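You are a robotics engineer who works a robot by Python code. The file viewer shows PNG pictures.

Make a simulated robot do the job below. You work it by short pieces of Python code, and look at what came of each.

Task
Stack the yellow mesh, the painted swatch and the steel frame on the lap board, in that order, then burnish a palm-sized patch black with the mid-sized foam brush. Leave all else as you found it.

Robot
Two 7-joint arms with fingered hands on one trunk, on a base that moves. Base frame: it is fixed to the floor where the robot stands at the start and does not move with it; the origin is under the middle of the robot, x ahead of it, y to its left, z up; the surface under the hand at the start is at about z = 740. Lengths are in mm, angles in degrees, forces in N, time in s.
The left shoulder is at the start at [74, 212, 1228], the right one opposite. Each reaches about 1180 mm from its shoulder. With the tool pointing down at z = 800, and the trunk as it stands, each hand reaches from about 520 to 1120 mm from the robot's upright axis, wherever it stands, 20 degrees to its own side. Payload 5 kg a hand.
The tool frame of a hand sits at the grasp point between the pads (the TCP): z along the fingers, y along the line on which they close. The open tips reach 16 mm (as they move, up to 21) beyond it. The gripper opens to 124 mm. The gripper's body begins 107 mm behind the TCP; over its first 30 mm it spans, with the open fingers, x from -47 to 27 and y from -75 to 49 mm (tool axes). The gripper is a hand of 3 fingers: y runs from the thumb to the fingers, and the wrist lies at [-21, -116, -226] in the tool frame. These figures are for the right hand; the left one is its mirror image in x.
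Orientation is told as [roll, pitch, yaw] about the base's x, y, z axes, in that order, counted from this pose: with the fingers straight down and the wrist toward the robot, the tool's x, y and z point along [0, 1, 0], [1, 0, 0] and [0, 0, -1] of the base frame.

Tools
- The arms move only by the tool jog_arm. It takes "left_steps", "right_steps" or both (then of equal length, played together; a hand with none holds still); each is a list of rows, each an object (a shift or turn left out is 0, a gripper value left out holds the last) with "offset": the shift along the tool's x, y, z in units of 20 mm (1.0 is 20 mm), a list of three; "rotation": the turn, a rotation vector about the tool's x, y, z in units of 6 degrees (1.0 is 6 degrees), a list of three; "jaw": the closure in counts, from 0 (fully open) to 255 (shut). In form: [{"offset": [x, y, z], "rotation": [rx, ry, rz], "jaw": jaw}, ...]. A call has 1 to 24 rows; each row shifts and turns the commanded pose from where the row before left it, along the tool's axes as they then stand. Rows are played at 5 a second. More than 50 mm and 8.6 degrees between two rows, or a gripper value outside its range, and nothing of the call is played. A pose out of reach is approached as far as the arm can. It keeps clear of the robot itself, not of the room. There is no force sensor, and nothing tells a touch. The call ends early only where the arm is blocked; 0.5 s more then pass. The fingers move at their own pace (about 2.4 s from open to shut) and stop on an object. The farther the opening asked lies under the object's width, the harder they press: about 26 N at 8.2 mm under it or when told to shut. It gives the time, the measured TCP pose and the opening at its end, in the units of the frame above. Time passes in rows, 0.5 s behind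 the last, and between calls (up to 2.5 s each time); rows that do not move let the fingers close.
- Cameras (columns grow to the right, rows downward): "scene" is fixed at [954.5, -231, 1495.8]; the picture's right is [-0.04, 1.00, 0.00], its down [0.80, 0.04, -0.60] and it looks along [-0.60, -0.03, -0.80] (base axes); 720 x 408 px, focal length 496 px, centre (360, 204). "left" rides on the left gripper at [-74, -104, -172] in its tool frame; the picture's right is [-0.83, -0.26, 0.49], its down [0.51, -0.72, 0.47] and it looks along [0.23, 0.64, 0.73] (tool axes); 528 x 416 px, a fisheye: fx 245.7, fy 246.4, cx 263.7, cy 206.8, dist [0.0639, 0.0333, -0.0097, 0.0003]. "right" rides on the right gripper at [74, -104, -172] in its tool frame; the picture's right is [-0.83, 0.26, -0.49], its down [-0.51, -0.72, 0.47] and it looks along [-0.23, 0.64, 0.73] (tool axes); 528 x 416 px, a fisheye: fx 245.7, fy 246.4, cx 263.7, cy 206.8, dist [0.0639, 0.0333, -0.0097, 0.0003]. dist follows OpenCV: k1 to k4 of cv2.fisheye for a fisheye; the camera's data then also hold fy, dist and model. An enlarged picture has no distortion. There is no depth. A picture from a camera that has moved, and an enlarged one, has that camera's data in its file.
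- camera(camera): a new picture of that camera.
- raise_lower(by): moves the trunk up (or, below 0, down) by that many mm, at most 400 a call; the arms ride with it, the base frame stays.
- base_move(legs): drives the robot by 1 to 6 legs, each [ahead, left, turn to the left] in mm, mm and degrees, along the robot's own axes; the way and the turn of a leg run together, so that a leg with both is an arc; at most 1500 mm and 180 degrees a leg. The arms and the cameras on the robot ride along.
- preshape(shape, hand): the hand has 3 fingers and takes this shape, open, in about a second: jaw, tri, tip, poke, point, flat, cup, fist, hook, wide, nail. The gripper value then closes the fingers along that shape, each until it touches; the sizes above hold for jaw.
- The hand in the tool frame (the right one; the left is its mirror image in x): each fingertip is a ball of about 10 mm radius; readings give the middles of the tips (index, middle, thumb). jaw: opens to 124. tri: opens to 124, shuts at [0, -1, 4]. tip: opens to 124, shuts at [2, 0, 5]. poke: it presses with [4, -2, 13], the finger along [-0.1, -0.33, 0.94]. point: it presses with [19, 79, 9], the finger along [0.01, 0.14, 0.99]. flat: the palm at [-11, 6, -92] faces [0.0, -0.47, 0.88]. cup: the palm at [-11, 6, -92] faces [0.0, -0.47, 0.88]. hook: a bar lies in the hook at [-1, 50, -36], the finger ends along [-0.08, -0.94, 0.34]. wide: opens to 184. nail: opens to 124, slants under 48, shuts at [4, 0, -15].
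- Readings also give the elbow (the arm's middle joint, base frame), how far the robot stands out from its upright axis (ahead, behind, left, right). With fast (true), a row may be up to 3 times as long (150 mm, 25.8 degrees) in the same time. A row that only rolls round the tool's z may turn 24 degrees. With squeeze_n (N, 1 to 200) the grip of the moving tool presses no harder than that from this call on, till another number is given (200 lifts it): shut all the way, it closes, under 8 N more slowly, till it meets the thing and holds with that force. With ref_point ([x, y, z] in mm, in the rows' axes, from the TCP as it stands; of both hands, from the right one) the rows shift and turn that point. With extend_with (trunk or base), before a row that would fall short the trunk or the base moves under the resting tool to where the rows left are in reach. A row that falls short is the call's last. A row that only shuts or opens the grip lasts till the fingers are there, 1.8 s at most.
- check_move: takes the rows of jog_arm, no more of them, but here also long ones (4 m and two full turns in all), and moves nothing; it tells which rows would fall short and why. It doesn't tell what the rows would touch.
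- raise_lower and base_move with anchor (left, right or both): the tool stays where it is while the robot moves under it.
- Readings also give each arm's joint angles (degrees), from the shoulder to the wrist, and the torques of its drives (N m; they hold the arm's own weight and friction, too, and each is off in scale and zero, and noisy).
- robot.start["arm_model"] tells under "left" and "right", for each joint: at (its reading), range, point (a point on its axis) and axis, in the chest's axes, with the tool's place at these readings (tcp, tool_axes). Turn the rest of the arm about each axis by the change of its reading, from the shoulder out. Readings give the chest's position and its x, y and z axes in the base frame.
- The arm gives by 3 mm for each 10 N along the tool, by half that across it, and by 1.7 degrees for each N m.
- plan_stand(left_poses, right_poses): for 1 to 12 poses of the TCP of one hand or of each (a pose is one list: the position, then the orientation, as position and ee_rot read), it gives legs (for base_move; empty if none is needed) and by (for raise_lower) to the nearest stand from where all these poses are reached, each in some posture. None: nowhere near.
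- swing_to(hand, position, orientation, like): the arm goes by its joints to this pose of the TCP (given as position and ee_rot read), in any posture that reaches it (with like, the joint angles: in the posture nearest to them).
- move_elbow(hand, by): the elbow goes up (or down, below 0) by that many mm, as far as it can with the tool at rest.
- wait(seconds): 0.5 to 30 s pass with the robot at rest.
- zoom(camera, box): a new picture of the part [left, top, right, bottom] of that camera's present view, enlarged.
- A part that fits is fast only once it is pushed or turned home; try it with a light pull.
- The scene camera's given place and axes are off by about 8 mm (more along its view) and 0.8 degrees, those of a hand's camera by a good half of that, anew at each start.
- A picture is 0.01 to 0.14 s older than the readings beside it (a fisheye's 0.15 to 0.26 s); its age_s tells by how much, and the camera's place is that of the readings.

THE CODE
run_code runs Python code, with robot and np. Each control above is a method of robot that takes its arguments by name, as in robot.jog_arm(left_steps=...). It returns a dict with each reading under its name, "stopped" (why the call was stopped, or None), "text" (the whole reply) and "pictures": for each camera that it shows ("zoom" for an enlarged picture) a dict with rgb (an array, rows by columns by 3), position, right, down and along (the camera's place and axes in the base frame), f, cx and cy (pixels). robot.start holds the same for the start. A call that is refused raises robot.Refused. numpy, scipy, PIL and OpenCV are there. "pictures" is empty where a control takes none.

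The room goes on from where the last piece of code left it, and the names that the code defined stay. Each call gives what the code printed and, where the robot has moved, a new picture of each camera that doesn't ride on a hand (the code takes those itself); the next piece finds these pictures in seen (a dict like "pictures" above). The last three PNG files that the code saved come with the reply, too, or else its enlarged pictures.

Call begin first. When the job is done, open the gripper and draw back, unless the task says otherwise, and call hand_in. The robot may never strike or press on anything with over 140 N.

Request:
begin()

```text
The code runs in /workdir/runs/start0.
clock: 0.0
left_position: [505.1, 58.2, 891.7]
left_ee_rot: [0.0, -0.1, 0.0]
left_width: 123.5
left_shape: jaw
left_fingertips: [[-8.7, 70.4, 4.0], [16.4, 72.3, 5.5], [-0.1, -71.6, 2.2]]
left_joint angles: [32.6, -4.4, -21.9, 143.2, -16.4, -113.0, 10.1]
left_joint torques: [16.23, -6.7, -0.72, 10.56, -0.15, 1.3, 0.08]
left_elbow: [147.4, 159.9, 755.5]
right_position: [592.4, -515.7, 965.4]
right_ee_rot: [0.0, 0.0, 0.0]
right_width: 123.6
right_shape: jaw
right_fingertips: [[8.9, 71.3, 3.7], [-16.6, 72.4, 5.0], [0.0, -72.3, 1.9]]
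right_joint angles: [4.3, 75.8, 27.9, 120.8, 65.1, -65.8, 25.9]
right_joint torques: [11.41, 28.28, 17.84, 4.47, -0.48, 1.3, 0.26]
right_elbow: [63.7, -679.2, 1124.2]
trunk travel left (down, up): [-423.0, 141.0]
robot x, y, heading: [-1.4, -2.3, -0.2]
stands out: [688.0, 263.0, 282.0, 765.0]
chest position: [56.0, -0.6, 1238.1]
chest axes: [[0.8826, 0.0, -0.4702], [0.0, 1.0, 0.0], [0.4702, 0.0, 0.8826]]
at 0 s; pictures: scene
```

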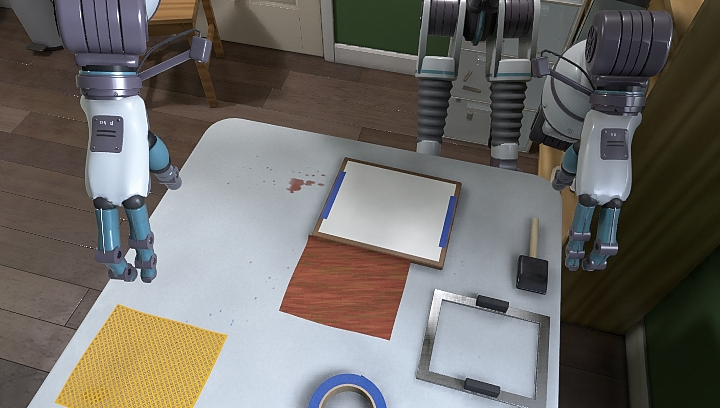

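```python
from PIL import Image
print(robot.start.keys())
print(robot.start['text'])
print(robot.start['arm_model'])
def save(p,name):
    Image.fromarray(p['rgb']).save(name)
l=robot.camera(camera='left'); r=robot.camera(camera='right')
print(l['text'])
L=l['pictures']['left'];R=r['pictures']['right']
print({k:v for k,v in L.items() if k!='rgb'})
Image.fromarray(L['rgb']).resize((1056,832),Image.LANCZOS).save('l.png')
Image.fromarray(R['rgb']).resize((1056,832),Image.LANCZOS).save('r.png')
S=robot.start['pictures']['scene']
print({k:v for k,v in S.items() if k!='rgb'})
Image.fromarray(S['rgb']).resize((1440,816),Image.LANCZOS).save('s.png')
```

```text
dict_keys(['stopped', 'text', 'clock', 'left_position', 'left_ee_rot', 'left_width', 'left_shape', 'left_fingertips', 'left_joint angles', 'left_joint torques', 'left_elbow', 'right_position', 'right_ee_rot', 'right_width', 'right_shape', 'right_fingertips', 'right_joint angles', 'right_joint torques', 'right_elbow', 'trunk travel left (down, up)', 'robot x, y, heading', 'stands out', 'chest position', 'chest axes', 'pictures', 'arm_model'])
clock: 0.0
left_position: [505.1, 58.2, 891.7]
left_ee_rot: [0.0, -0.1, 0.0]
left_width: 123.5
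left_shape: jaw
left_fingertips: [[-8.7, 70.4, 4.0], [16.4, 72.3, 5.5], [-0.1, -71.6, 2.2]]
left_joint angles: [32.6, -4.4, -21.9, 143.2, -16.4, -113.0, 10.1]
left_joint torques: [16.23, -6.7, -0.72, 10.56, -0.15, 1.3, 0.08]
left_elbow: [147.4, 159.9, 755.5]
right_position: [592.4, -515.7, 965.4]
right_ee_rot: [0.0, 0.0, 0.0]
right_width: 123.6
right_shape: jaw
right_fingertips: [[8.9, 71.3, 3.7], [-16.6, 72.4, 5.0], [0.0, -72.3, 1.9]]
right_joint angles: [4.3, 75.8, 27.9, 120.8, 65.1, -65.8, 25.9]
right_joint torques: [11.41, 28.28, 17.84, 4.47, -0.48, 1.3, 0.26]
right_elbow: [63.7, -679.2, 1124.2]
trunk travel left (down, up): [-423.0, 141.0]
robot x, y, heading: [-1.4, -2.3, -0.2]
stands out: [688.0, 263.0, 282.0, 765.0]
chest position: [56.0, -0.6, 1238.1]
chest axes: [[0.8826, 0.0, -0.4702], [0.0, 1.0, 0.0], [0.4702, 0.0, 0.8826]]
{'left': {'at': [32.64, -4.39, -21.86, 143.21, -16.4, -113.04, 10.07], 'range': [[-66.0, 170.0], [-23.0, 147.0], [-147.0, 147.0], [2.0, 144.0], [-164.0, 164.0], [-115.0, 115.0], [-172.0, 172.0]], 'point': [[20.0, 127.9, 0.0], [20.0, 211.7, 0.0], [97.2, 200.7, -120.5], [304.8, 161.8, -382.8], [342.3, 126.7, -246.4], [350.8, 78.3, 49.8], [400.7, 78.4, 26.6]], 'axis': [[0.0, -1.0, 0.0], [0.8421, 0.0, 0.5393], [-0.5378, 0.0765, 0.8396], [-0.3519, -0.9254, -0.141], [-0.0282, 0.161, -0.9865], [-0.0733, -0.9846, -0.1586], [-0.9063, -0.0006, 0.4226]], 'slides': [False, False, False, False, False, False, False], 'tcp': [558.9, 57.1, -94.9], 'tool_axes': [[-0.0006, 1.0, 0.0002], [0.8829, 0.0004, 0.4695], [0.4695, 0.0004, -0.8829]]}, 'right': {'at': [4.33, 75.8, 27.92, 120.8, 65.08, -65.82, 25.88], 'range': [[-66.0, 170.0], [-23.0, 147.0], [-147.0, 147.0], [2.0, 144.0], [-164.0, 164.0], [-115.0, 115.0], [-172.0, 172.0]], 'point': [[20.0, -128.0, 0.0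], [20.0, -211.7, 0.0], [22.7, -350.9, -35.1], [59.3, -679.6, -98.4], [176.8, -655.5, -15.7], [392.4, -536.0, 156.0], [442.3, -536.1, 132.8]], 'axis': [[0.0, -1.0, 0.0], [-0.9971, 0.0, -0.0756], [0.0185, -0.9694, -0.2447], [-0.5317, -0.2168, 0.8187], [0.7178, 0.3977, 0.5715], [0.1836, -0.8999, 0.3956], [0.9066, -0.0004, -0.4219]], 'slides': [False, False, False, False, False, False, False], 'tcp': [600.6, -514.8, 11.4], 'tool_axes': [[0.0005, 1.0, 0.0001], [0.8826, -0.0005, 0.4702], [0.4702, -0.0001, -0.8826]]}}
taken
{'position': array([ 402.2,  -16.6, 1064.5]), 'right': array([-0.2619, -0.8294, -0.4935]), 'down': array([-0.7216,  0.5078, -0.4705]), 'along': array([ 0.6408,  0.2329, -0.7315]), 'f': 245.7, 'cx': 263.7, 'cy': 206.8, 'fy': 246.4, 'dist': array([ 0.0639,  0.0333, -0.0097,  0.0003]), 'model': 'fisheye', 'age_s': 0.209}
{'position': array([ 954.5, -231. , 1495.8]), 'right': array([-0.0448,  0.999 ,  0.    ]), 'down': array([ 0.7964,  0.0357, -0.6037]), 'along': array([-0.6031, -0.027 , -0.7972]), 'f': 496.1, 'cx': 360.0, 'cy': 204.0, 'age_s': 0.042}
at 0 s; pictures: l.png, r.png, s.png
```

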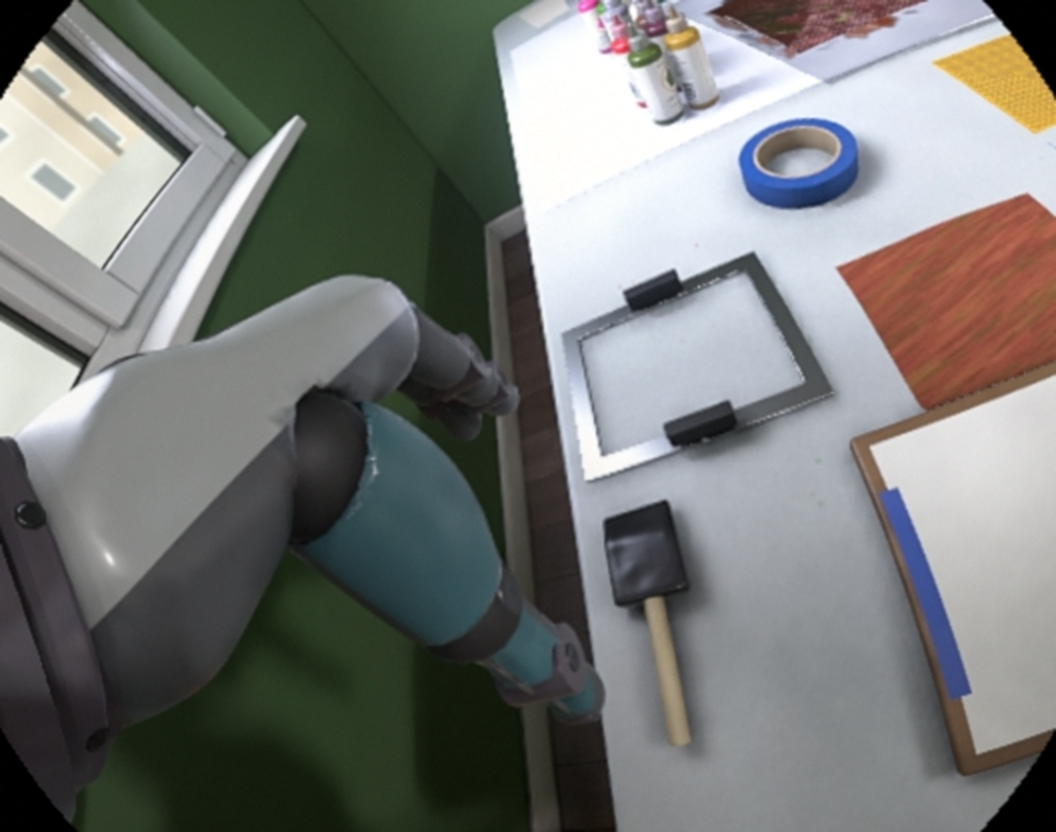

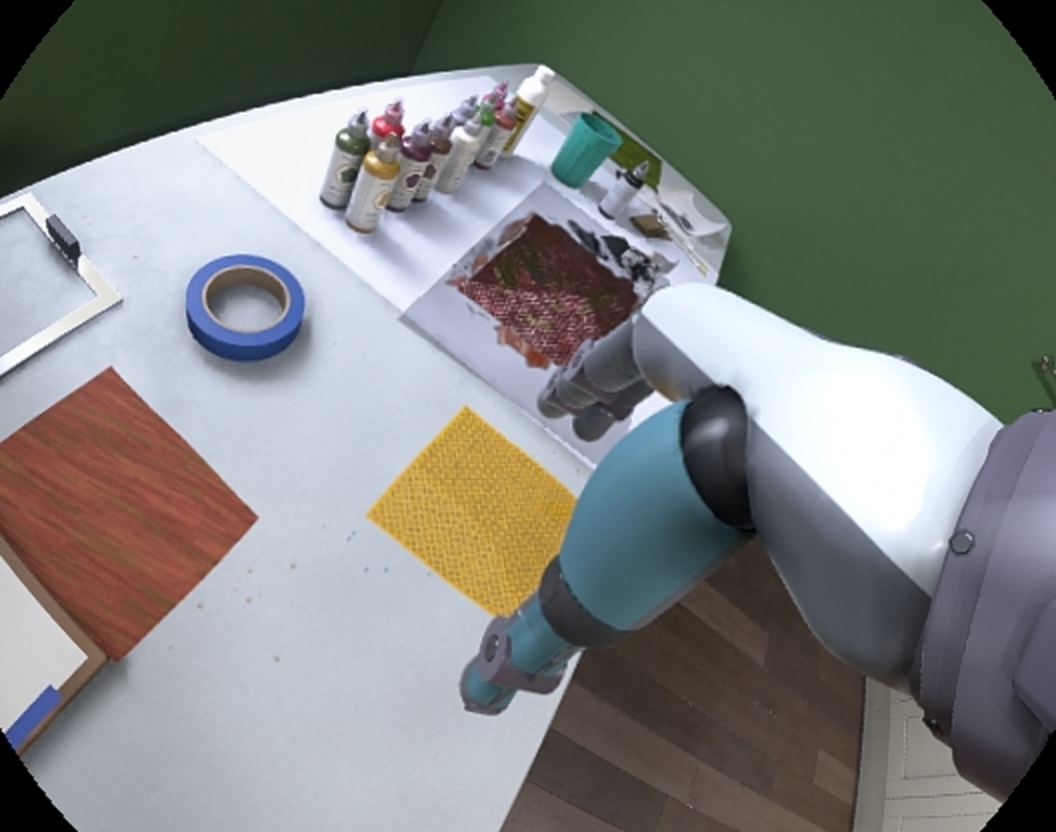

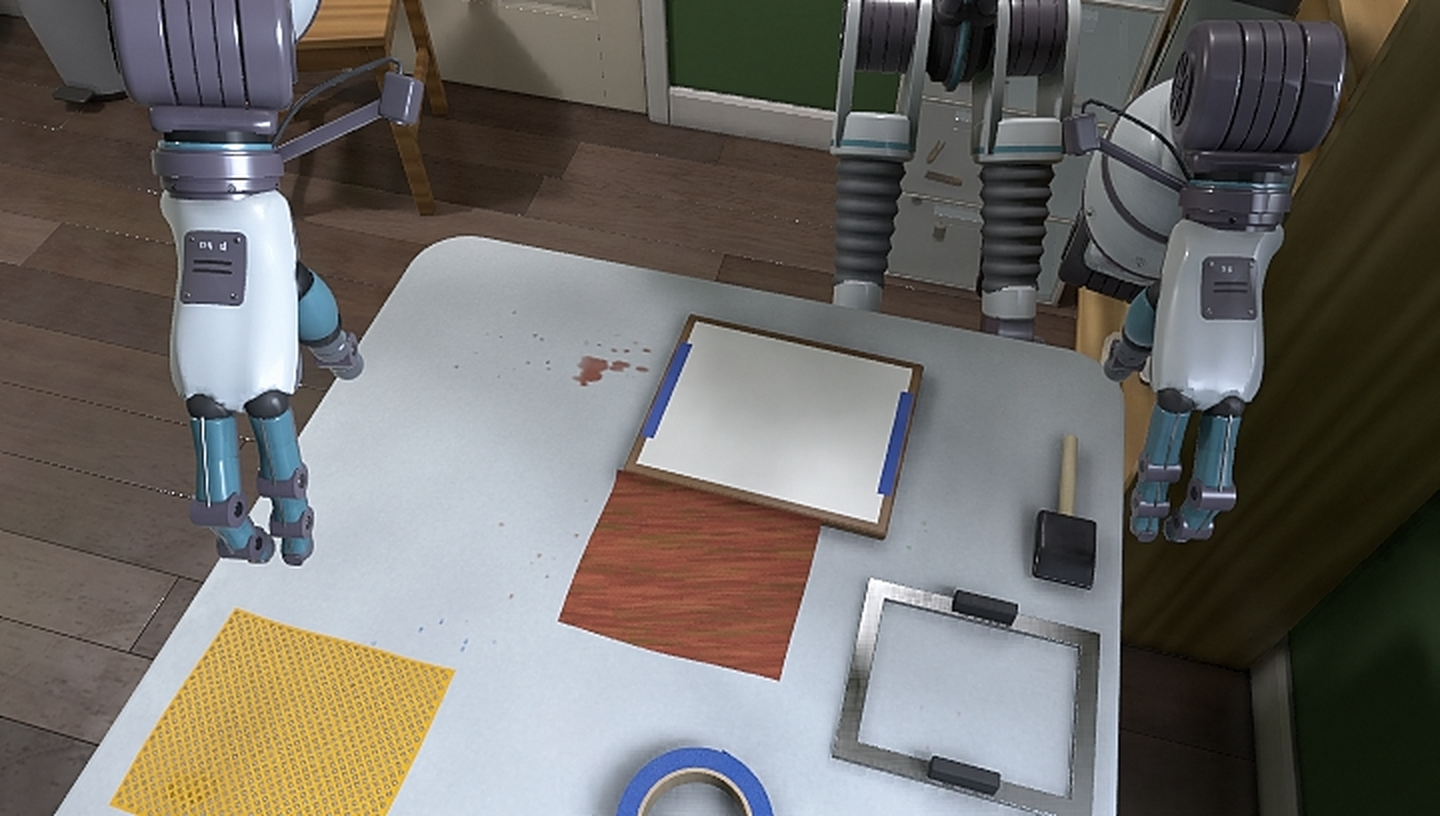

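```python
import cv2
from scipy.spatial.transform import Rotation as Rot
def ray(p,u,v):
    if p.get('model')=='fisheye':
        K=np.array([[p['f'],0,p['cx']],[0,p['fy'],p['cy']],[0,0,1.]])
        x,y=cv2.fisheye.undistortPoints(np.array([[[u,v]]],float),K,np.array(p['dist'],float))[0,0]
    else:
        x=(u-p['cx'])/p['f'];y=(v-p['cy'])/p.get('fy',p['f'])
    d=np.array(p['along'])+x*np.array(p['right'])+y*np.array(p['down'])
    return d/np.linalg.norm(d)
def onz(p,u,v,z=740):
    d=ray(p,u,v);o=np.array(p['position'])
    return o+d*(z-o[2])/d[2]
def proj(p,X):
    X=np.atleast_2d(np.array(X,float))-np.array(p['position'])
    c=np.stack([X@p['right'],X@p['down'],X@p['along']],1)
    if p.get('model')=='fisheye':
        r=np.hypot(c[:,0],c[:,1]);th=np.arctan2(r,c[:,2]);k=p['dist']
        td=th*(1+k[0]*th**2+k[1]*th**4+k[2]*th**6+k[3]*th**8)
        return np.stack([p['cx']+p['f']*td*c[:,0]/r,p['cy']+p['fy']*td*c[:,1]/r],1)
    return np.stack([p['cx']+p['f']*c[:,0]/c[:,2],p['cy']+p.get('fy',p['f'])*c[:,1]/c[:,2]],1)
np.set_printoptions(precision=1,suppress=True,linewidth=200)
for n,pts in dict(board=[(692,315),(924,366),(885,539),(624,468)],sw=[(618,470),(820,528),(779,681),(558,622)],mesh=[(236,609),(455,671),(110,803)],frame=[(869,577),(1100,634),(832,757)],brush=[(1070,436),(1068,512),(1063,585)]).items():
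    print(n,[onz(S,u/2,v/2) for u,v in pts])
z1=robot.zoom(camera='scene',box=[380,190,600,408])['pictures']['zoom']
z2=robot.zoom(camera='right',box=[220,20,400,200])['pictures']['zoom']
z3=robot.zoom(camera='scene',box=[260,140,480,360])['pictures']['zoom']
print({k:v for k,v in z1.items() if k!='rgb'},z1['rgb'].shape)
```

```text
board [array([ 264.1, -290.7,  740. ]), array([321.7, -57.7, 740. ]), array([ 518.9, -107. ,  740. ]), array([ 455.3, -341.1,  740. ])]
sw [array([ 457.8, -346.4,  740. ]), array([ 510.4, -163.3,  740. ]), array([ 651.1, -197.9,  740. ]), array([ 608.9, -379.7,  740. ])]
mesh [array([ 609.3, -647.8,  740. ]), array([ 654.4, -455.5,  740. ]), array([ 766.2, -687.7,  740. ])]
frame [array([ 556.3, -122.6,  740. ]), array([599.6,  63.1, 740. ]), array([ 708.9, -157.4,  740. ])]
brush [array([400.9,  72. , 740. ]), array([484.3,  56.3, 740. ]), array([556.5,  40.2, 740. ])]
{'position': array([ 954.5, -231. , 1495.8]), 'right': array([-0.,  1.,  0.]), 'down': array([ 0.8,  0. , -0.6]), 'along': array([-0.6, -0. , -0.8]), 'f': 928.5, 'cx': 116.7, 'cy': 26.2, 'age_s': 0.042} (408, 720, 3)
at 0 s; pictures: 004_zoom.png, 005_zoom.png, 006_zoom.png
```

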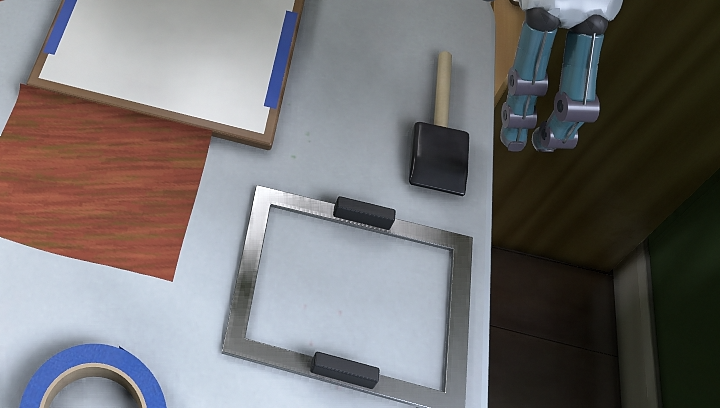

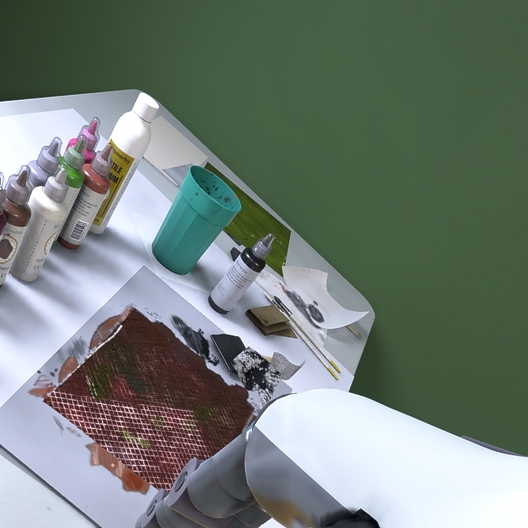

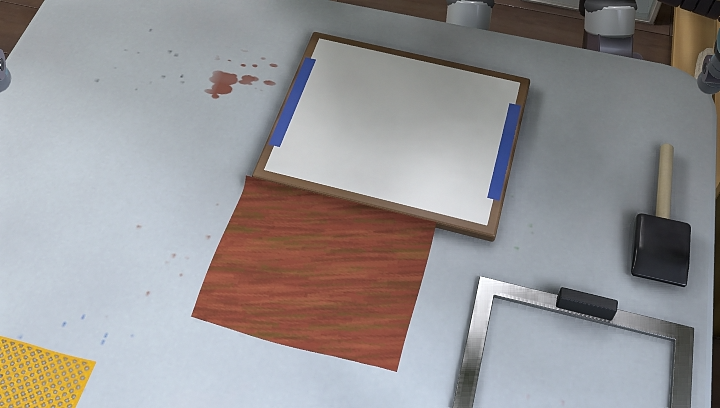

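```python
for n,pts in dict(wall=[(670,123),(830,147),(648,112)],cab=[(890,282),(1060,303)],chair=[(425,213)],left=[(1080,340),(1250,668)]).items():
    print(n,[onz(S,u/2,v/2,0) for u,v in pts])
for n,pts in dict(table=[(440,240),(490,237),(1080,350),(1122,420),(1120,800),(60,805),(400,275)]).items():
    print(n,[onz(S,u/2,v/2,740) for u,v in pts])
z1=robot.zoom(camera='scene',box=[360,0,720,204])['pictures']['zoom']
z2=robot.zoom(camera='right',box=[280,70,370,160])['pictures']['zoom']
z3=robot.zoom(camera='left',box=[250,220,410,380])['pictures']['zoom']
print(robot.plan_stand(left_poses=[[390,-100,760,0,0,0],[600,0,760,0,0,0]],right_poses=[[390,-300,760,0,0,0],[700,-600,760,0,0,0]]))
```

```text
wall [array([-1034.8,  -441.1,     0. ]), array([-961.1,  -56.8,    0. ]), array([-1075.4,  -498. ,     0. ])]
cab [array([-523.4,   58.9,    0. ]), array([-478.9,  404.5,    0. ])]
chair [array([-690.6, -960.7,    0. ])]
left [array([-379.2,  428.1,    0. ]), array([299.5, 576.8,   0. ])]
table [array([ 165.7, -573.5,  740. ]), array([ 158.6, -519.7,  740. ]), array([293.9,  99.7, 740. ]), array([379.9, 124.3, 740. ]), array([730.8,  53.5, 740. ]), array([ 769.2, -723.8,  740. ]), array([ 220.7, -604.5,  740. ])]
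{'stopped': None, 'text': 'legs: [[0.0, 0.0, -15.0]]\nby: 0.0', 'legs': [[0.0, 0.0, -15.0]], 'by': 0.0, 'pictures': {}}
at 0 s; pictures: scene, 007_zoom.png, 008_zoom.png, 009_zoom.png
```

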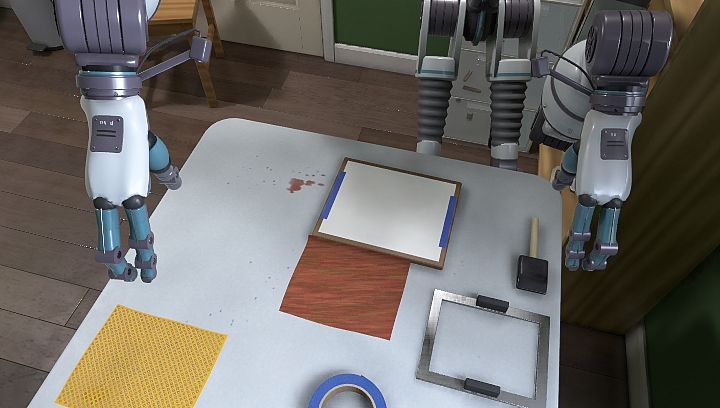

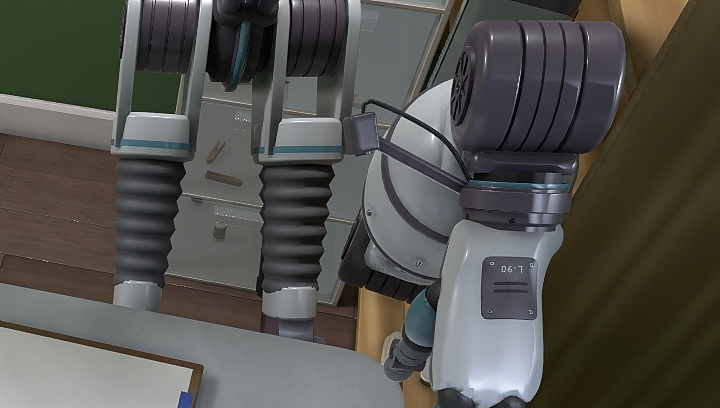

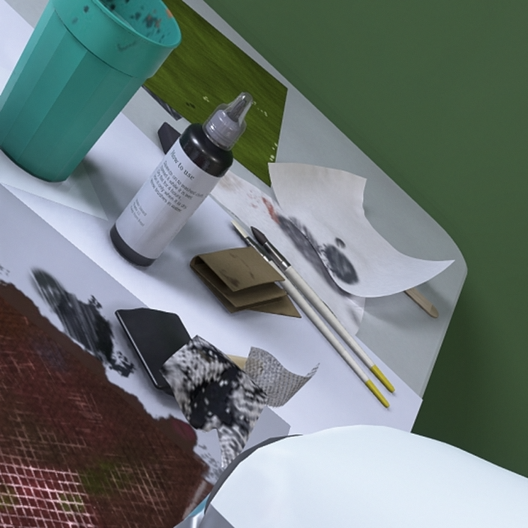

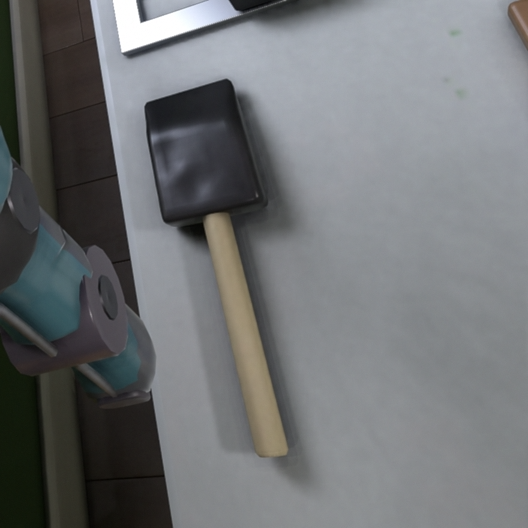

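```python
R0=np.array([[0,1,0],[1,0,0],[0,0,-1.]]).T
def RM(rpy): return Rot.from_euler('xyz',rpy,degrees=True).as_matrix()@R0
def RPY(R): return Rot.from_matrix(R@R0.T).as_euler('xyz',degrees=True)
st=dict(robot.start)
cmd={}
def sync(h=None):
    for k in ([h] if h else ['left','right']):
        cmd[k]=(np.array(st[k+'_position'],float),RM(st[k+'_ee_rot']))
sync()
def upd(r):
    for k,v in r.items():
        if k not in('pictures',): st[k]=v
    if r.get('stopped'): print('STOPPED:',r['stopped'])
    return r
def rows_from(p0,Ra,poses):
    rows=[]
    for q in poses:
        p,Rb=q[0],q[1]
        row={'offset':[float(x) for x in Ra.T@(np.array(p)-p0)/20],'rotation':[float(x) for x in Rot.from_matrix(Ra.T@Rb).as_rotvec(degrees=True)/6]}
        if len(q)>2 and q[2] is not None: row['jaw']=int(round(q[2]))
        rows.append(row);p0=np.array(p,float);Ra=Rb
    return rows
def nsteps(a,b,step,ang):
    d=np.linalg.norm(np.array(b[0])-a[0]);t=np.degrees(Rot.from_matrix(a[1].T@b[1]).magnitude())
    return max(1,int(np.ceil(d/step)),int(np.ceil(t/ang)))
def interp(a,b,n):
    rv=Rot.from_matrix(a[1].T@b[1]).as_rotvec()
    return [(a[0]+(np.array(b[0],float)-a[0])*i/n,a[1]@Rot.from_rotvec(rv*i/n).as_matrix()) for i in range(1,n+1)]
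def play(paths,**kw):
    n=len(next(iter(paths.values())))
    for i in range(0,n,24):
        args={}
        for h,ps in paths.items():
            args[h+'_steps']=rows_from(*cmd[h],ps[i:i+24])
        r=upd(robot.jog_arm(**args,**kw))
        for h,ps in paths.items():
            q=ps[i:i+24][-1];cmd[h]=(np.array(q[0],float),q[1])
        if r.get('stopped'):
            print(r['text']);
            for h in paths: sync(h)
            return False
    return True
def tgt(h,p=None,o=None):
    p=cmd[h][0] if p is None else np.array(p,float)
    if o is None: R=cmd[h][1]
    else:
        o=np.array(o,float);R=o if o.shape==(3,3) else RM(o)
    return (p,R)
def go(h,p=None,o=None,step=35,ang=7,jaw=None,**kw):
    b=tgt(h,p,o);ps=interp(cmd[h],b,nsteps(cmd[h],b,step,ang))
    if jaw is not None: ps=[(q[0],q[1],jaw) for q in ps]
    return play({h:ps},**kw)
def go2(l,r,step=35,ang=7,jaw=None,**kw):
    T={'left':tgt('left',*l),'right':tgt('right',*r)}
    n=max(nsteps(cmd[h],T[h],step,ang) for h in T)
    return play({h:[(q[0],q[1],jaw) for q in interp(cmd[h],T[h],n)] for h in T},**kw)
def chk(h,*wps):
    poses=[tgt(h,*w) for w in wps]
    r=robot.check_move(**{h+'_steps':rows_from(*cmd[h],poses)})
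    return r['text']
def show(h=None):
    for k in ([h] if h else ['left','right']):
        print(k,'pos',st[k+'_position'],'rot',st[k+'_ee_rot'],'cmd',cmd[k][0],RPY(cmd[k][1]),'w',st[k+'_width'],'\n   q',st[k+'_joint angles'],'elb',st[k+'_elbow'],'tips',st[k+'_fingertips'])
def cam(c,name=None,scale=2):
    p=robot.camera(camera=c)['pictures'][c]
    if name:
        im=Image.fromarray(p['rgb']);im.resize((int(im.width*scale),int(im.height*scale)),Image.LANCZOS).save(name)
    return p
def zoom(c,box): return robot.zoom(camera=c,box=[int(round(b)) for b in box])['pictures']['zoom']
for o in ([0,0,-90],[0,0,-130],[0,30,-90],[0,0,120],[0,45,0],[0,30,-130]):
    print(o,chk('right',([300,-750,1000],o)))
```

```text
[0, 0, -90] every row is in reach
right fingertips at the last pose, as now bent (base frame): [[308.0, -820.0, 996.0], [283.0, -821.0, 995.0], [300.0, -677.0, 998.0]]
[0, 0, -130] every row is in reach
right fingertips at the last pose, as now bent (base frame): [[261.0, -809.0, 996.0], [241.0, -794.0, 995.0], [346.0, -694.0, 998.0]]
[0, 30, -90] every row is in reach
right fingertips at the last pose, as now bent (base frame): [[308.0, -808.0, 961.0], [283.0, -809.0, 960.0], [300.0, -686.0, 1034.0]]
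[0, 0, 120] every row is in reach
right fingertips at the last pose, as now bent (base frame): [[256.0, -692.0, 996.0], [277.0, -679.0, 995.0], [335.0, -811.0, 998.0]]
[0, 45, 0] every row is in reach
right fingertips at the last pose, as now bent (base frame): [[347.0, -740.0, 947.0], [347.0, -765.0, 946.0], [247.0, -749.0, 1049.0]]
[0, 30, -130] every row is in reach
right fingertips at the last pose, as now bent (base frame): [[268.0, -800.0, 961.0], [249.0, -784.0, 960.0], [340.0, -700.0, 1034.0]]
at 0 s; pictures: scene
```

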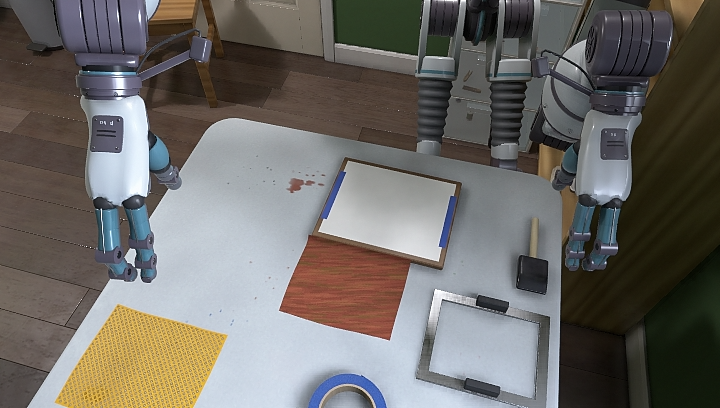

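```python
go('right',[300,-720,1000],[0,0,120])
show('right')
R1=cam('right','r.png')
```

```text
right pos [299.0, -719.3, 999.7] rot [-0.2, 0.2, 120.2] cmd [ 300. -720. 1000.] [  0.   0. 120.] w 123.8 
   q [-56.3, 70.9, 86.2, 96.2, 117.6, -115.4, -125.9] elb [-46.3, -676.3, 1215.3] tips [[8.9, 71.3, 3.7], [-16.6, 72.4, 5.0], [0.0, -72.3, 1.9]]
at 4 s; pictures: scene, r.png
```

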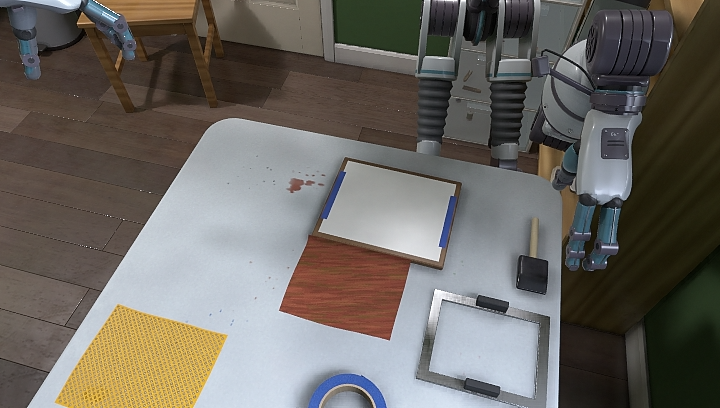

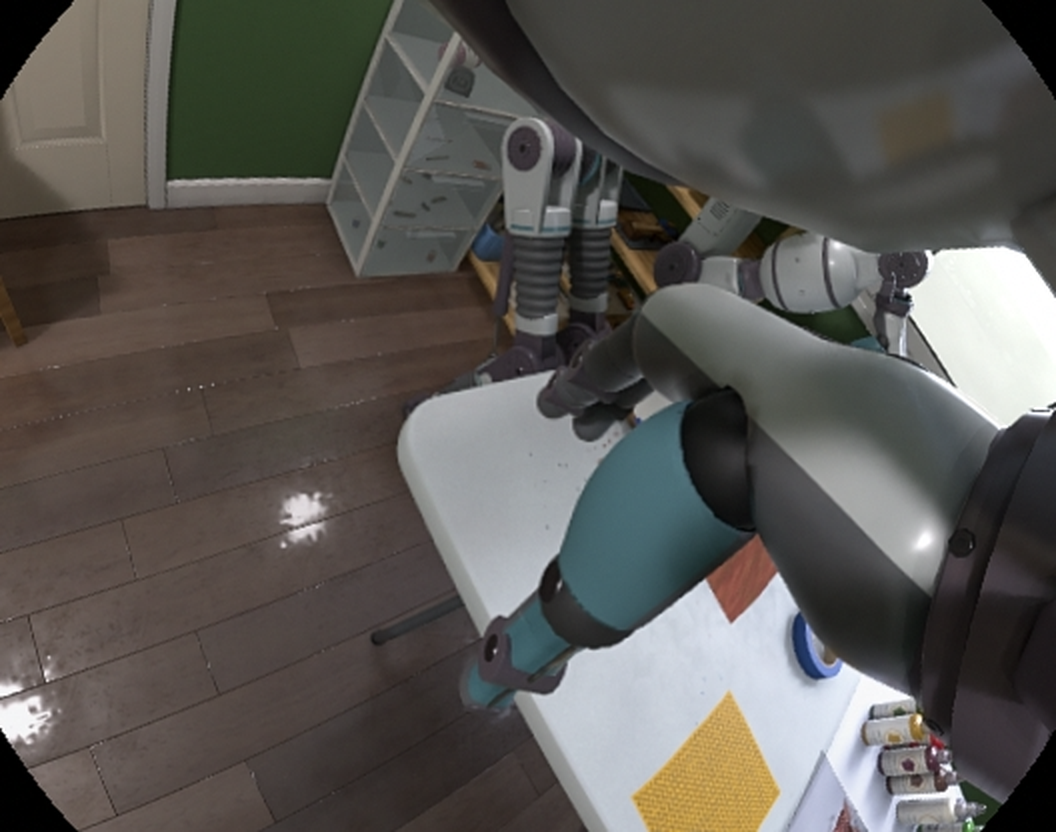

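```python
print([onz(R1,u/2,v/2,0) for u,v in [(358,277),(328,205),(456,271),(376,641),(20,345),(405,410)]])
go('right',[592,-480,965],[0,0,0])
go('left',[540,58,960],[0,0,0])
show()
r=upd(robot.base_move(legs=[[-100,-30,0],[-120,-290,0]]))
print(r['text']);sync()
```

```text
[array([-564. ,  -25.4,    0. ]), array([-907.6,   36. ,    0. ]), array([-491.3,  353.4,    0. ]), array([ 381.3, -567.7,    0. ]), array([ -670.2, -1000.7,     0. ]), array([ -84. , -147.3,    0. ])]
left pos [542.1, 58.0, 957.3] rot [-0.2, 0.2, 0.0] cmd [540.  58. 960.] [0. 0. 0.] w 123.5 
   q [39.7, -23.6, -12.8, 140.7, -29.6, -115.4, -11.5] elb [195.8, 14.7, 807.5] tips [[-8.7, 70.4, 4.0], [16.4, 72.3, 5.5], [-0.1, -71.6, 2.2]]
right pos [592.5, -478.2, 965.0] rot [0.1, -0.2, 0.2] cmd [ 592. -480.  965.] [0. 0. 0.] w 123.8 
   q [-48.1, 85.8, 71.5, 124.0, 65.1, -55.2, 37.3] elb [78.5, -689.9, 1215.2] tips [[8.9, 71.3, 3.7], [-16.6, 72.4, 5.0], [0.0, -72.3, 1.9]]
clock: 13.6
left_position: [323.0, -264.6, 955.8]
left_ee_rot: [0.1, -0.2, 0.3]
left_width: 123.5
left_shape: jaw
left_fingertips: [[-8.7, 70.4, 4.0], [16.4, 72.3, 5.5], [-0.1, -71.6, 2.2]]
left_joint angles: [39.6, -23.5, -13.1, 140.8, -29.8, -115.1, -11.5]
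left_joint torques: [20.3, -13.57, -4.57, 7.95, 0.35, 1.15, 0.05]
left_elbow: [-18.8, -307.8, 809.4]
right_position: [378.2, -800.7, 964.8]
right_ee_rot: [0.1, -0.3, 0.4]
right_width: 123.8
right_shape: jaw
right_fingertips: [[8.9, 71.3, 3.7], [-16.6, 72.4, 5.0], [0.0, -72.3, 1.9]]
right_joint angles: [-48.0, 85.9, 71.5, 124.0, 65.1, -55.2, 37.3]
right_joint torques: [12.31, 7.48, 17.58, 2.28, -0.71, 1.1, 0.37]
right_elbow: [-137.9, -1015.1, 1218.2]
trunk travel left (down, up): [-423.0, 140.0]
robot x, y, heading: [-217.3, -324.0, 0.6]
stands out: [688.0, 262.0, 299.0, 771.0]
chest position: [-159.1, -323.0, 1237.7]
chest axes: [[0.8826, 0.0045, -0.4702], [-0.0053, 1.0, -0.0004], [0.4702, 0.0028, 0.8826]]
at 14 s; pictures: scene
```

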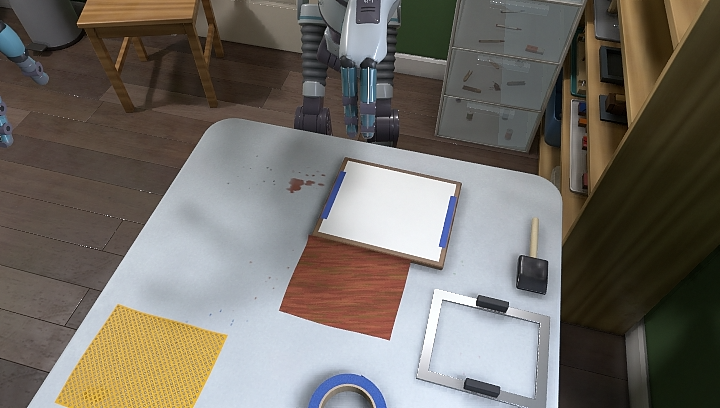

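```python
S0=seen['scene']
for uv in [(562,245),(640,128),(715,12)]:
    d=ray(S0,*uv);o=S0['position']
    t=(428-0.2126*(o[0]+379)-o[1])/(d[1]+0.2126*d[0]);print('shelf edge',o+t*d)
go('left',[520,-80,900],[0,0,-14])
show('left')
r=upd(robot.move_elbow(hand='left',by=120));show('left')
L1=cam('left','l.png')
```

```text
shelf edge [166.2 312.1 293.7]
shelf edge [196.7 305.6 784.1]
shelf edge [ 206.4  303.6 1048.9]
left pos [521.0, -81.5, 903.3] rot [0.1, -0.1, -13.8] cmd [520. -80. 900.] [  0.   0. -14.] w 123.5 
   q [53.9, 15.0, -1.5, 112.4, 23.2, -99.7, -2.7] elb [88.3, 10.3, 828.3] tips [[-8.7, 70.4, 4.0], [16.4, 72.3, 5.5], [-0.1, -71.6, 2.2]]
left pos [520.0, -80.8, 901.1] rot [0.2, 0.0, -14.2] cmd [520. -80. 900.] [  0.   0. -14.] w 123.5 
   q [61.1, 41.5, -25.9, 112.4, 42.0, -83.6, 21.5] elb [82.2, 189.1, 938.4] tips [[-8.7, 70.4, 4.0], [16.4, 72.3, 5.5], [-0.1, -71.6, 2.2]]
at 17 s; pictures: scene, l.png
```

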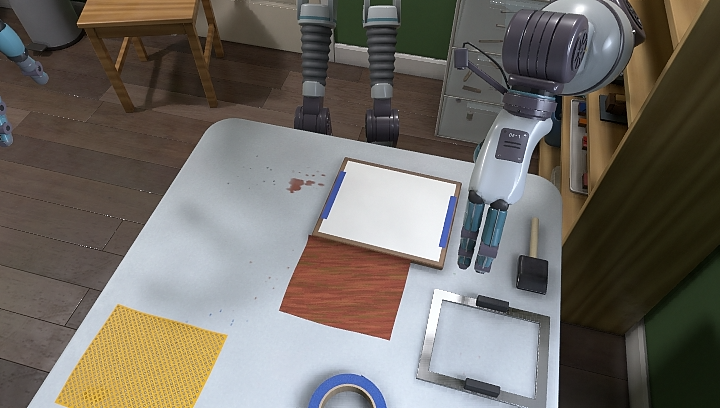

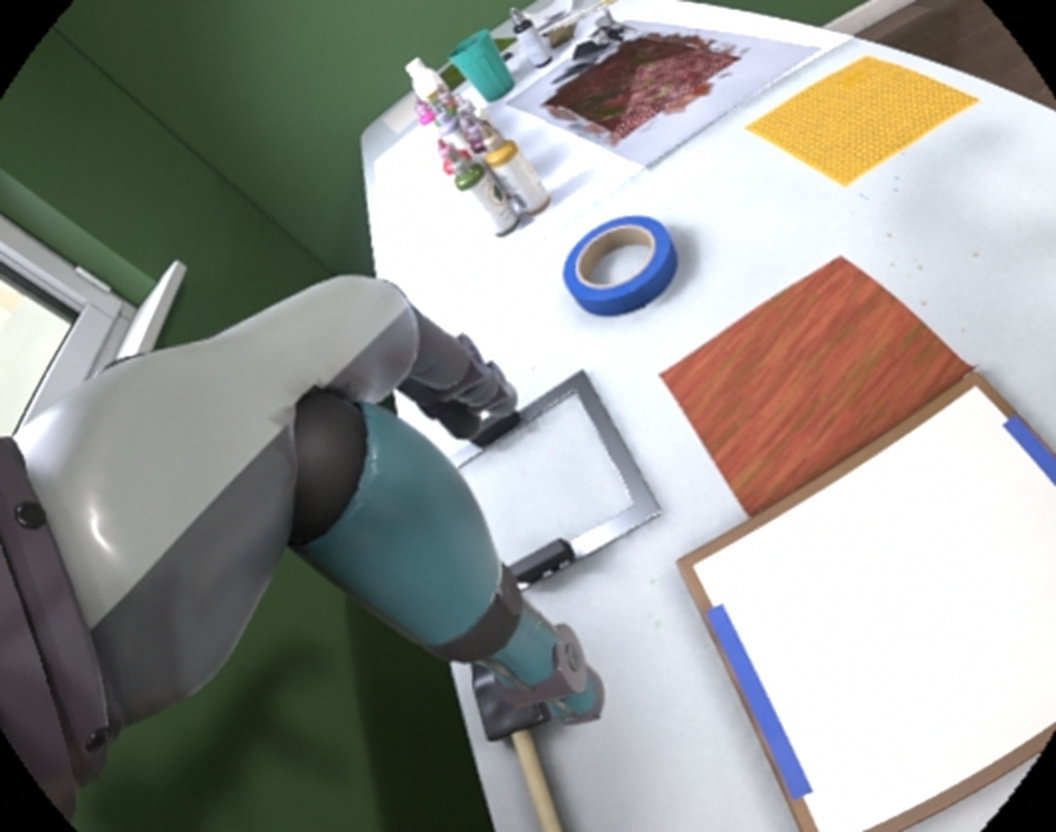

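```python
views=[]
def addview(c):
    upd(robot.wait(seconds=0.5))
    p=cam(c);p['cam']=c
    if c!='scene': p['tcp']=(np.array(st[c+'_position']),RM(st[c+'_ee_rot']))
    views.append(p);return p
L1['cam']='left';L1['tcp']=(np.array(st['left_position']),RM(st['left_ee_rot']));views.append(L1)
upd(robot.move_elbow(hand='left',by=-70));show('left')
go('left',[560,-60,870],[0,0,-60]);show('left');addview('left')
go('left',[440,-130,880],[0,0,-40]);show('left');addview('left')
go('left',[520,40,860],[0,0,-14]);show('left');addview('left')
go('right',[520,-480,900],[0,0,0]);show('right');addview('right')
go('right',[520,-440,870],[0,0,45]);show('right');addview('right')
go('right',[620,-640,860],[0,0,-14]);show('right');addview('right')
im=np.vstack([np.hstack([v['rgb'] for v in views[1:4]]),np.hstack([v['rgb'] for v in views[4:7]])])
Image.fromarray(im).save('m.png')
```

```text
left pos [520.2, -81.0, 900.8] rot [-0.2, -0.1, -14.2] cmd [520. -80. 900.] [  0.   0. -14.] w 123.5 
   q [55.6, 29.0, -12.6, 112.3, 34.2, -92.2, 10.3] elb [81.7, 112.2, 871.4] tips [[-8.7, 70.4, 4.0], [16.4, 72.3, 5.5], [-0.1, -71.6, 2.2]]
left pos [562.0, -62.0, 871.4] rot [0.1, -0.4, -60.3] cmd [560. -60. 870.] [  0.   0. -60.] w 123.5 
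   q [64.3, 32.3, -16.1, 90.8, 65.9, -88.9, -38.9] elb [125.5, 133.8, 917.1] tips [[-8.7, 70.4, 4.0], [16.4, 72.3, 5.5], [-0.1, -71.6, 2.2]]
left pos [440.8, -129.1, 881.1] rot [0.0, -0.1, -40.0] cmd [ 440. -130.  880.] [  0.   0. -40.] w 123.5 
   q [50.0, 32.3, -13.6, 119.2, 49.7, -89.9, -5.9] elb [39.6, 135.0, 861.7] tips [[-8.7, 70.4, 4.0], [16.4, 72.3, 5.5], [-0.1, -71.6, 2.2]]
left pos [521.0, 39.6, 862.5] rot [-0.2, 0.2, -14.2] cmd [520.  40. 860.] [  0.   0. -14.] w 123.5 
   q [49.8, 36.1, -4.7, 106.2, 42.0, -84.6, 0.9] elb [30.8, 167.3, 881.0] tips [[-8.7, 70.4, 4.0], [16.4, 72.3, 5.5], [-0.1, -71.6, 2.2]]
right pos [519.4, -479.6, 899.9] rot [0.0, 0.1, -0.1] cmd [ 520. -480.  900.] [-0.  0. -0.] w 123.8 
   q [-49.5, 133.0, 61.3, 114.9, 49.7, -59.0, 84.5] elb [204.9, -864.0, 1288.2] tips [[8.9, 71.3, 3.7], [-16.6, 72.4, 5.0], [0.0, -72.3, 1.9]]
right pos [518.6, -440.3, 870.6] rot [0.0, 0.1, 45.0] cmd [ 520. -440.  870.] [ 0.  0. 45.] w 123.8 
   q [-46.0, 136.4, 51.1, 106.4, 76.1, -25.5, 26.8] elb [217.2, -844.7, 1308.6] tips [[8.9, 71.3, 3.7], [-16.6, 72.4, 5.0], [0.0, -72.3, 1.9]]
right pos [620.3, -639.7, 861.5] rot [0.0, 0.1, -14.0] cmd [ 620. -640.  860.] [  0.   0. -14.] w 123.8 
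   q [-50.8, 130.0, 56.4, 96.4, 54.0, -50.6, 80.3] elb [187.0, -883.7, 1274.9] tips [[8.9, 71.3, 3.7], [-16.6, 72.4, 5.0], [0.0, -72.3, 1.9]]
at 35 s; pictures: scene, m.png
```

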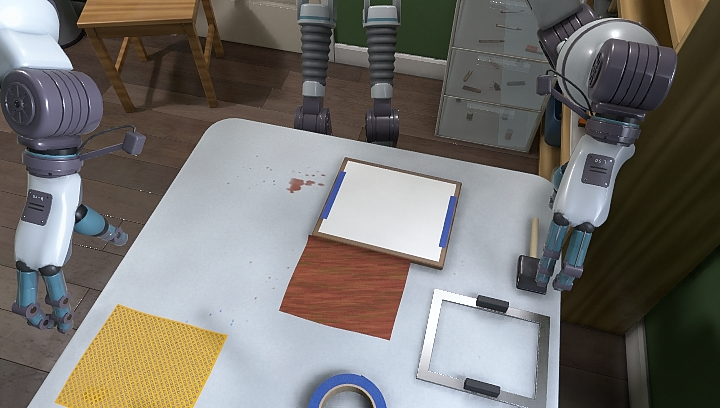

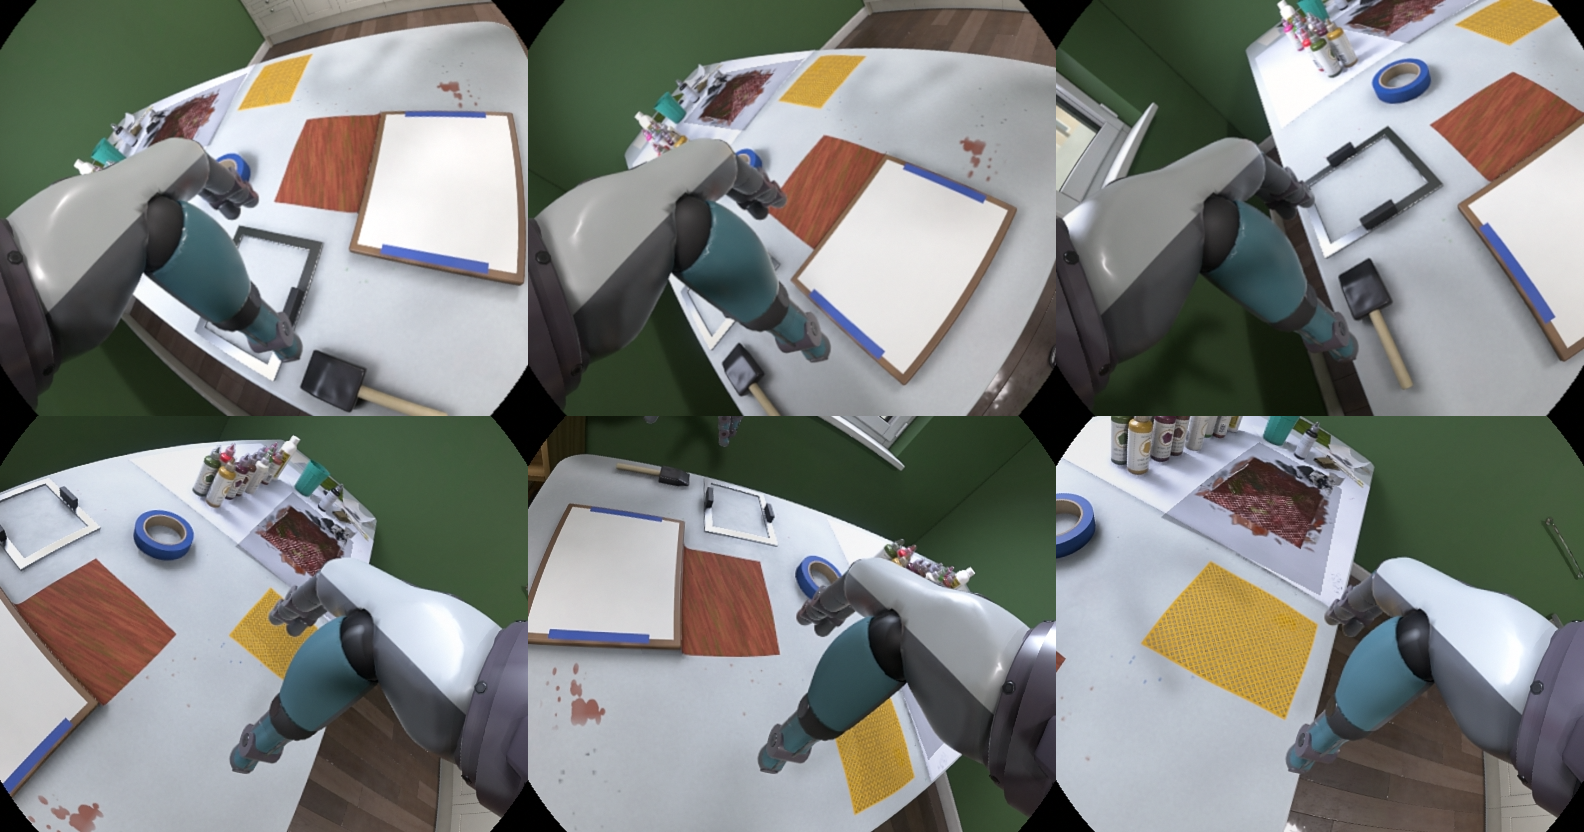

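```python
def ortho(p,c,w,h,z,res=1.0,ang=-14):
    # picture up = direction ang (forward), picture right = robot's right
    a=np.radians(ang);f=np.array([np.cos(a),np.sin(a)]);rt=np.array([np.sin(a),-np.cos(a)])
    W=int(w/res);H=int(h/res)
    u,v=np.meshgrid((np.arange(W)-W/2)*res,(H/2-np.arange(H))*res)
    X=np.array(c[:2])+u[...,None]*rt+v[...,None]*f
    X=np.concatenate([X,np.full((H,W,1),z)],2).reshape(-1,3)
    uv=proj(p,X).astype(np.float32).reshape(H,W,2)
    return cv2.remap(p['rgb'],uv[...,0],uv[...,1],cv2.INTER_CUBIC)
def oinv(c,w,h,res,u,v,ang=-14):
    a=np.radians(ang);f=np.array([np.cos(a),np.sin(a)]);rt=np.array([np.sin(a),-np.cos(a)])
    return np.array(c[:2])+(u*res-w/2)*rt+(h/2-v*res)*f
S0['cam']='scene'
C=[540,-290]
ims=[ortho(v,C,800,600,740,1.5) for v in [S0]+views+[views[0]]]
Image.fromarray(np.vstack([np.hstack(ims[i:i+3]) for i in (0,3,6)])).save('m.png')
Image.fromarray(ortho(S0,C,800,600,740,0.6)).save('o.png')
```

```text
at 35 s; pictures: m.png, o.png
```

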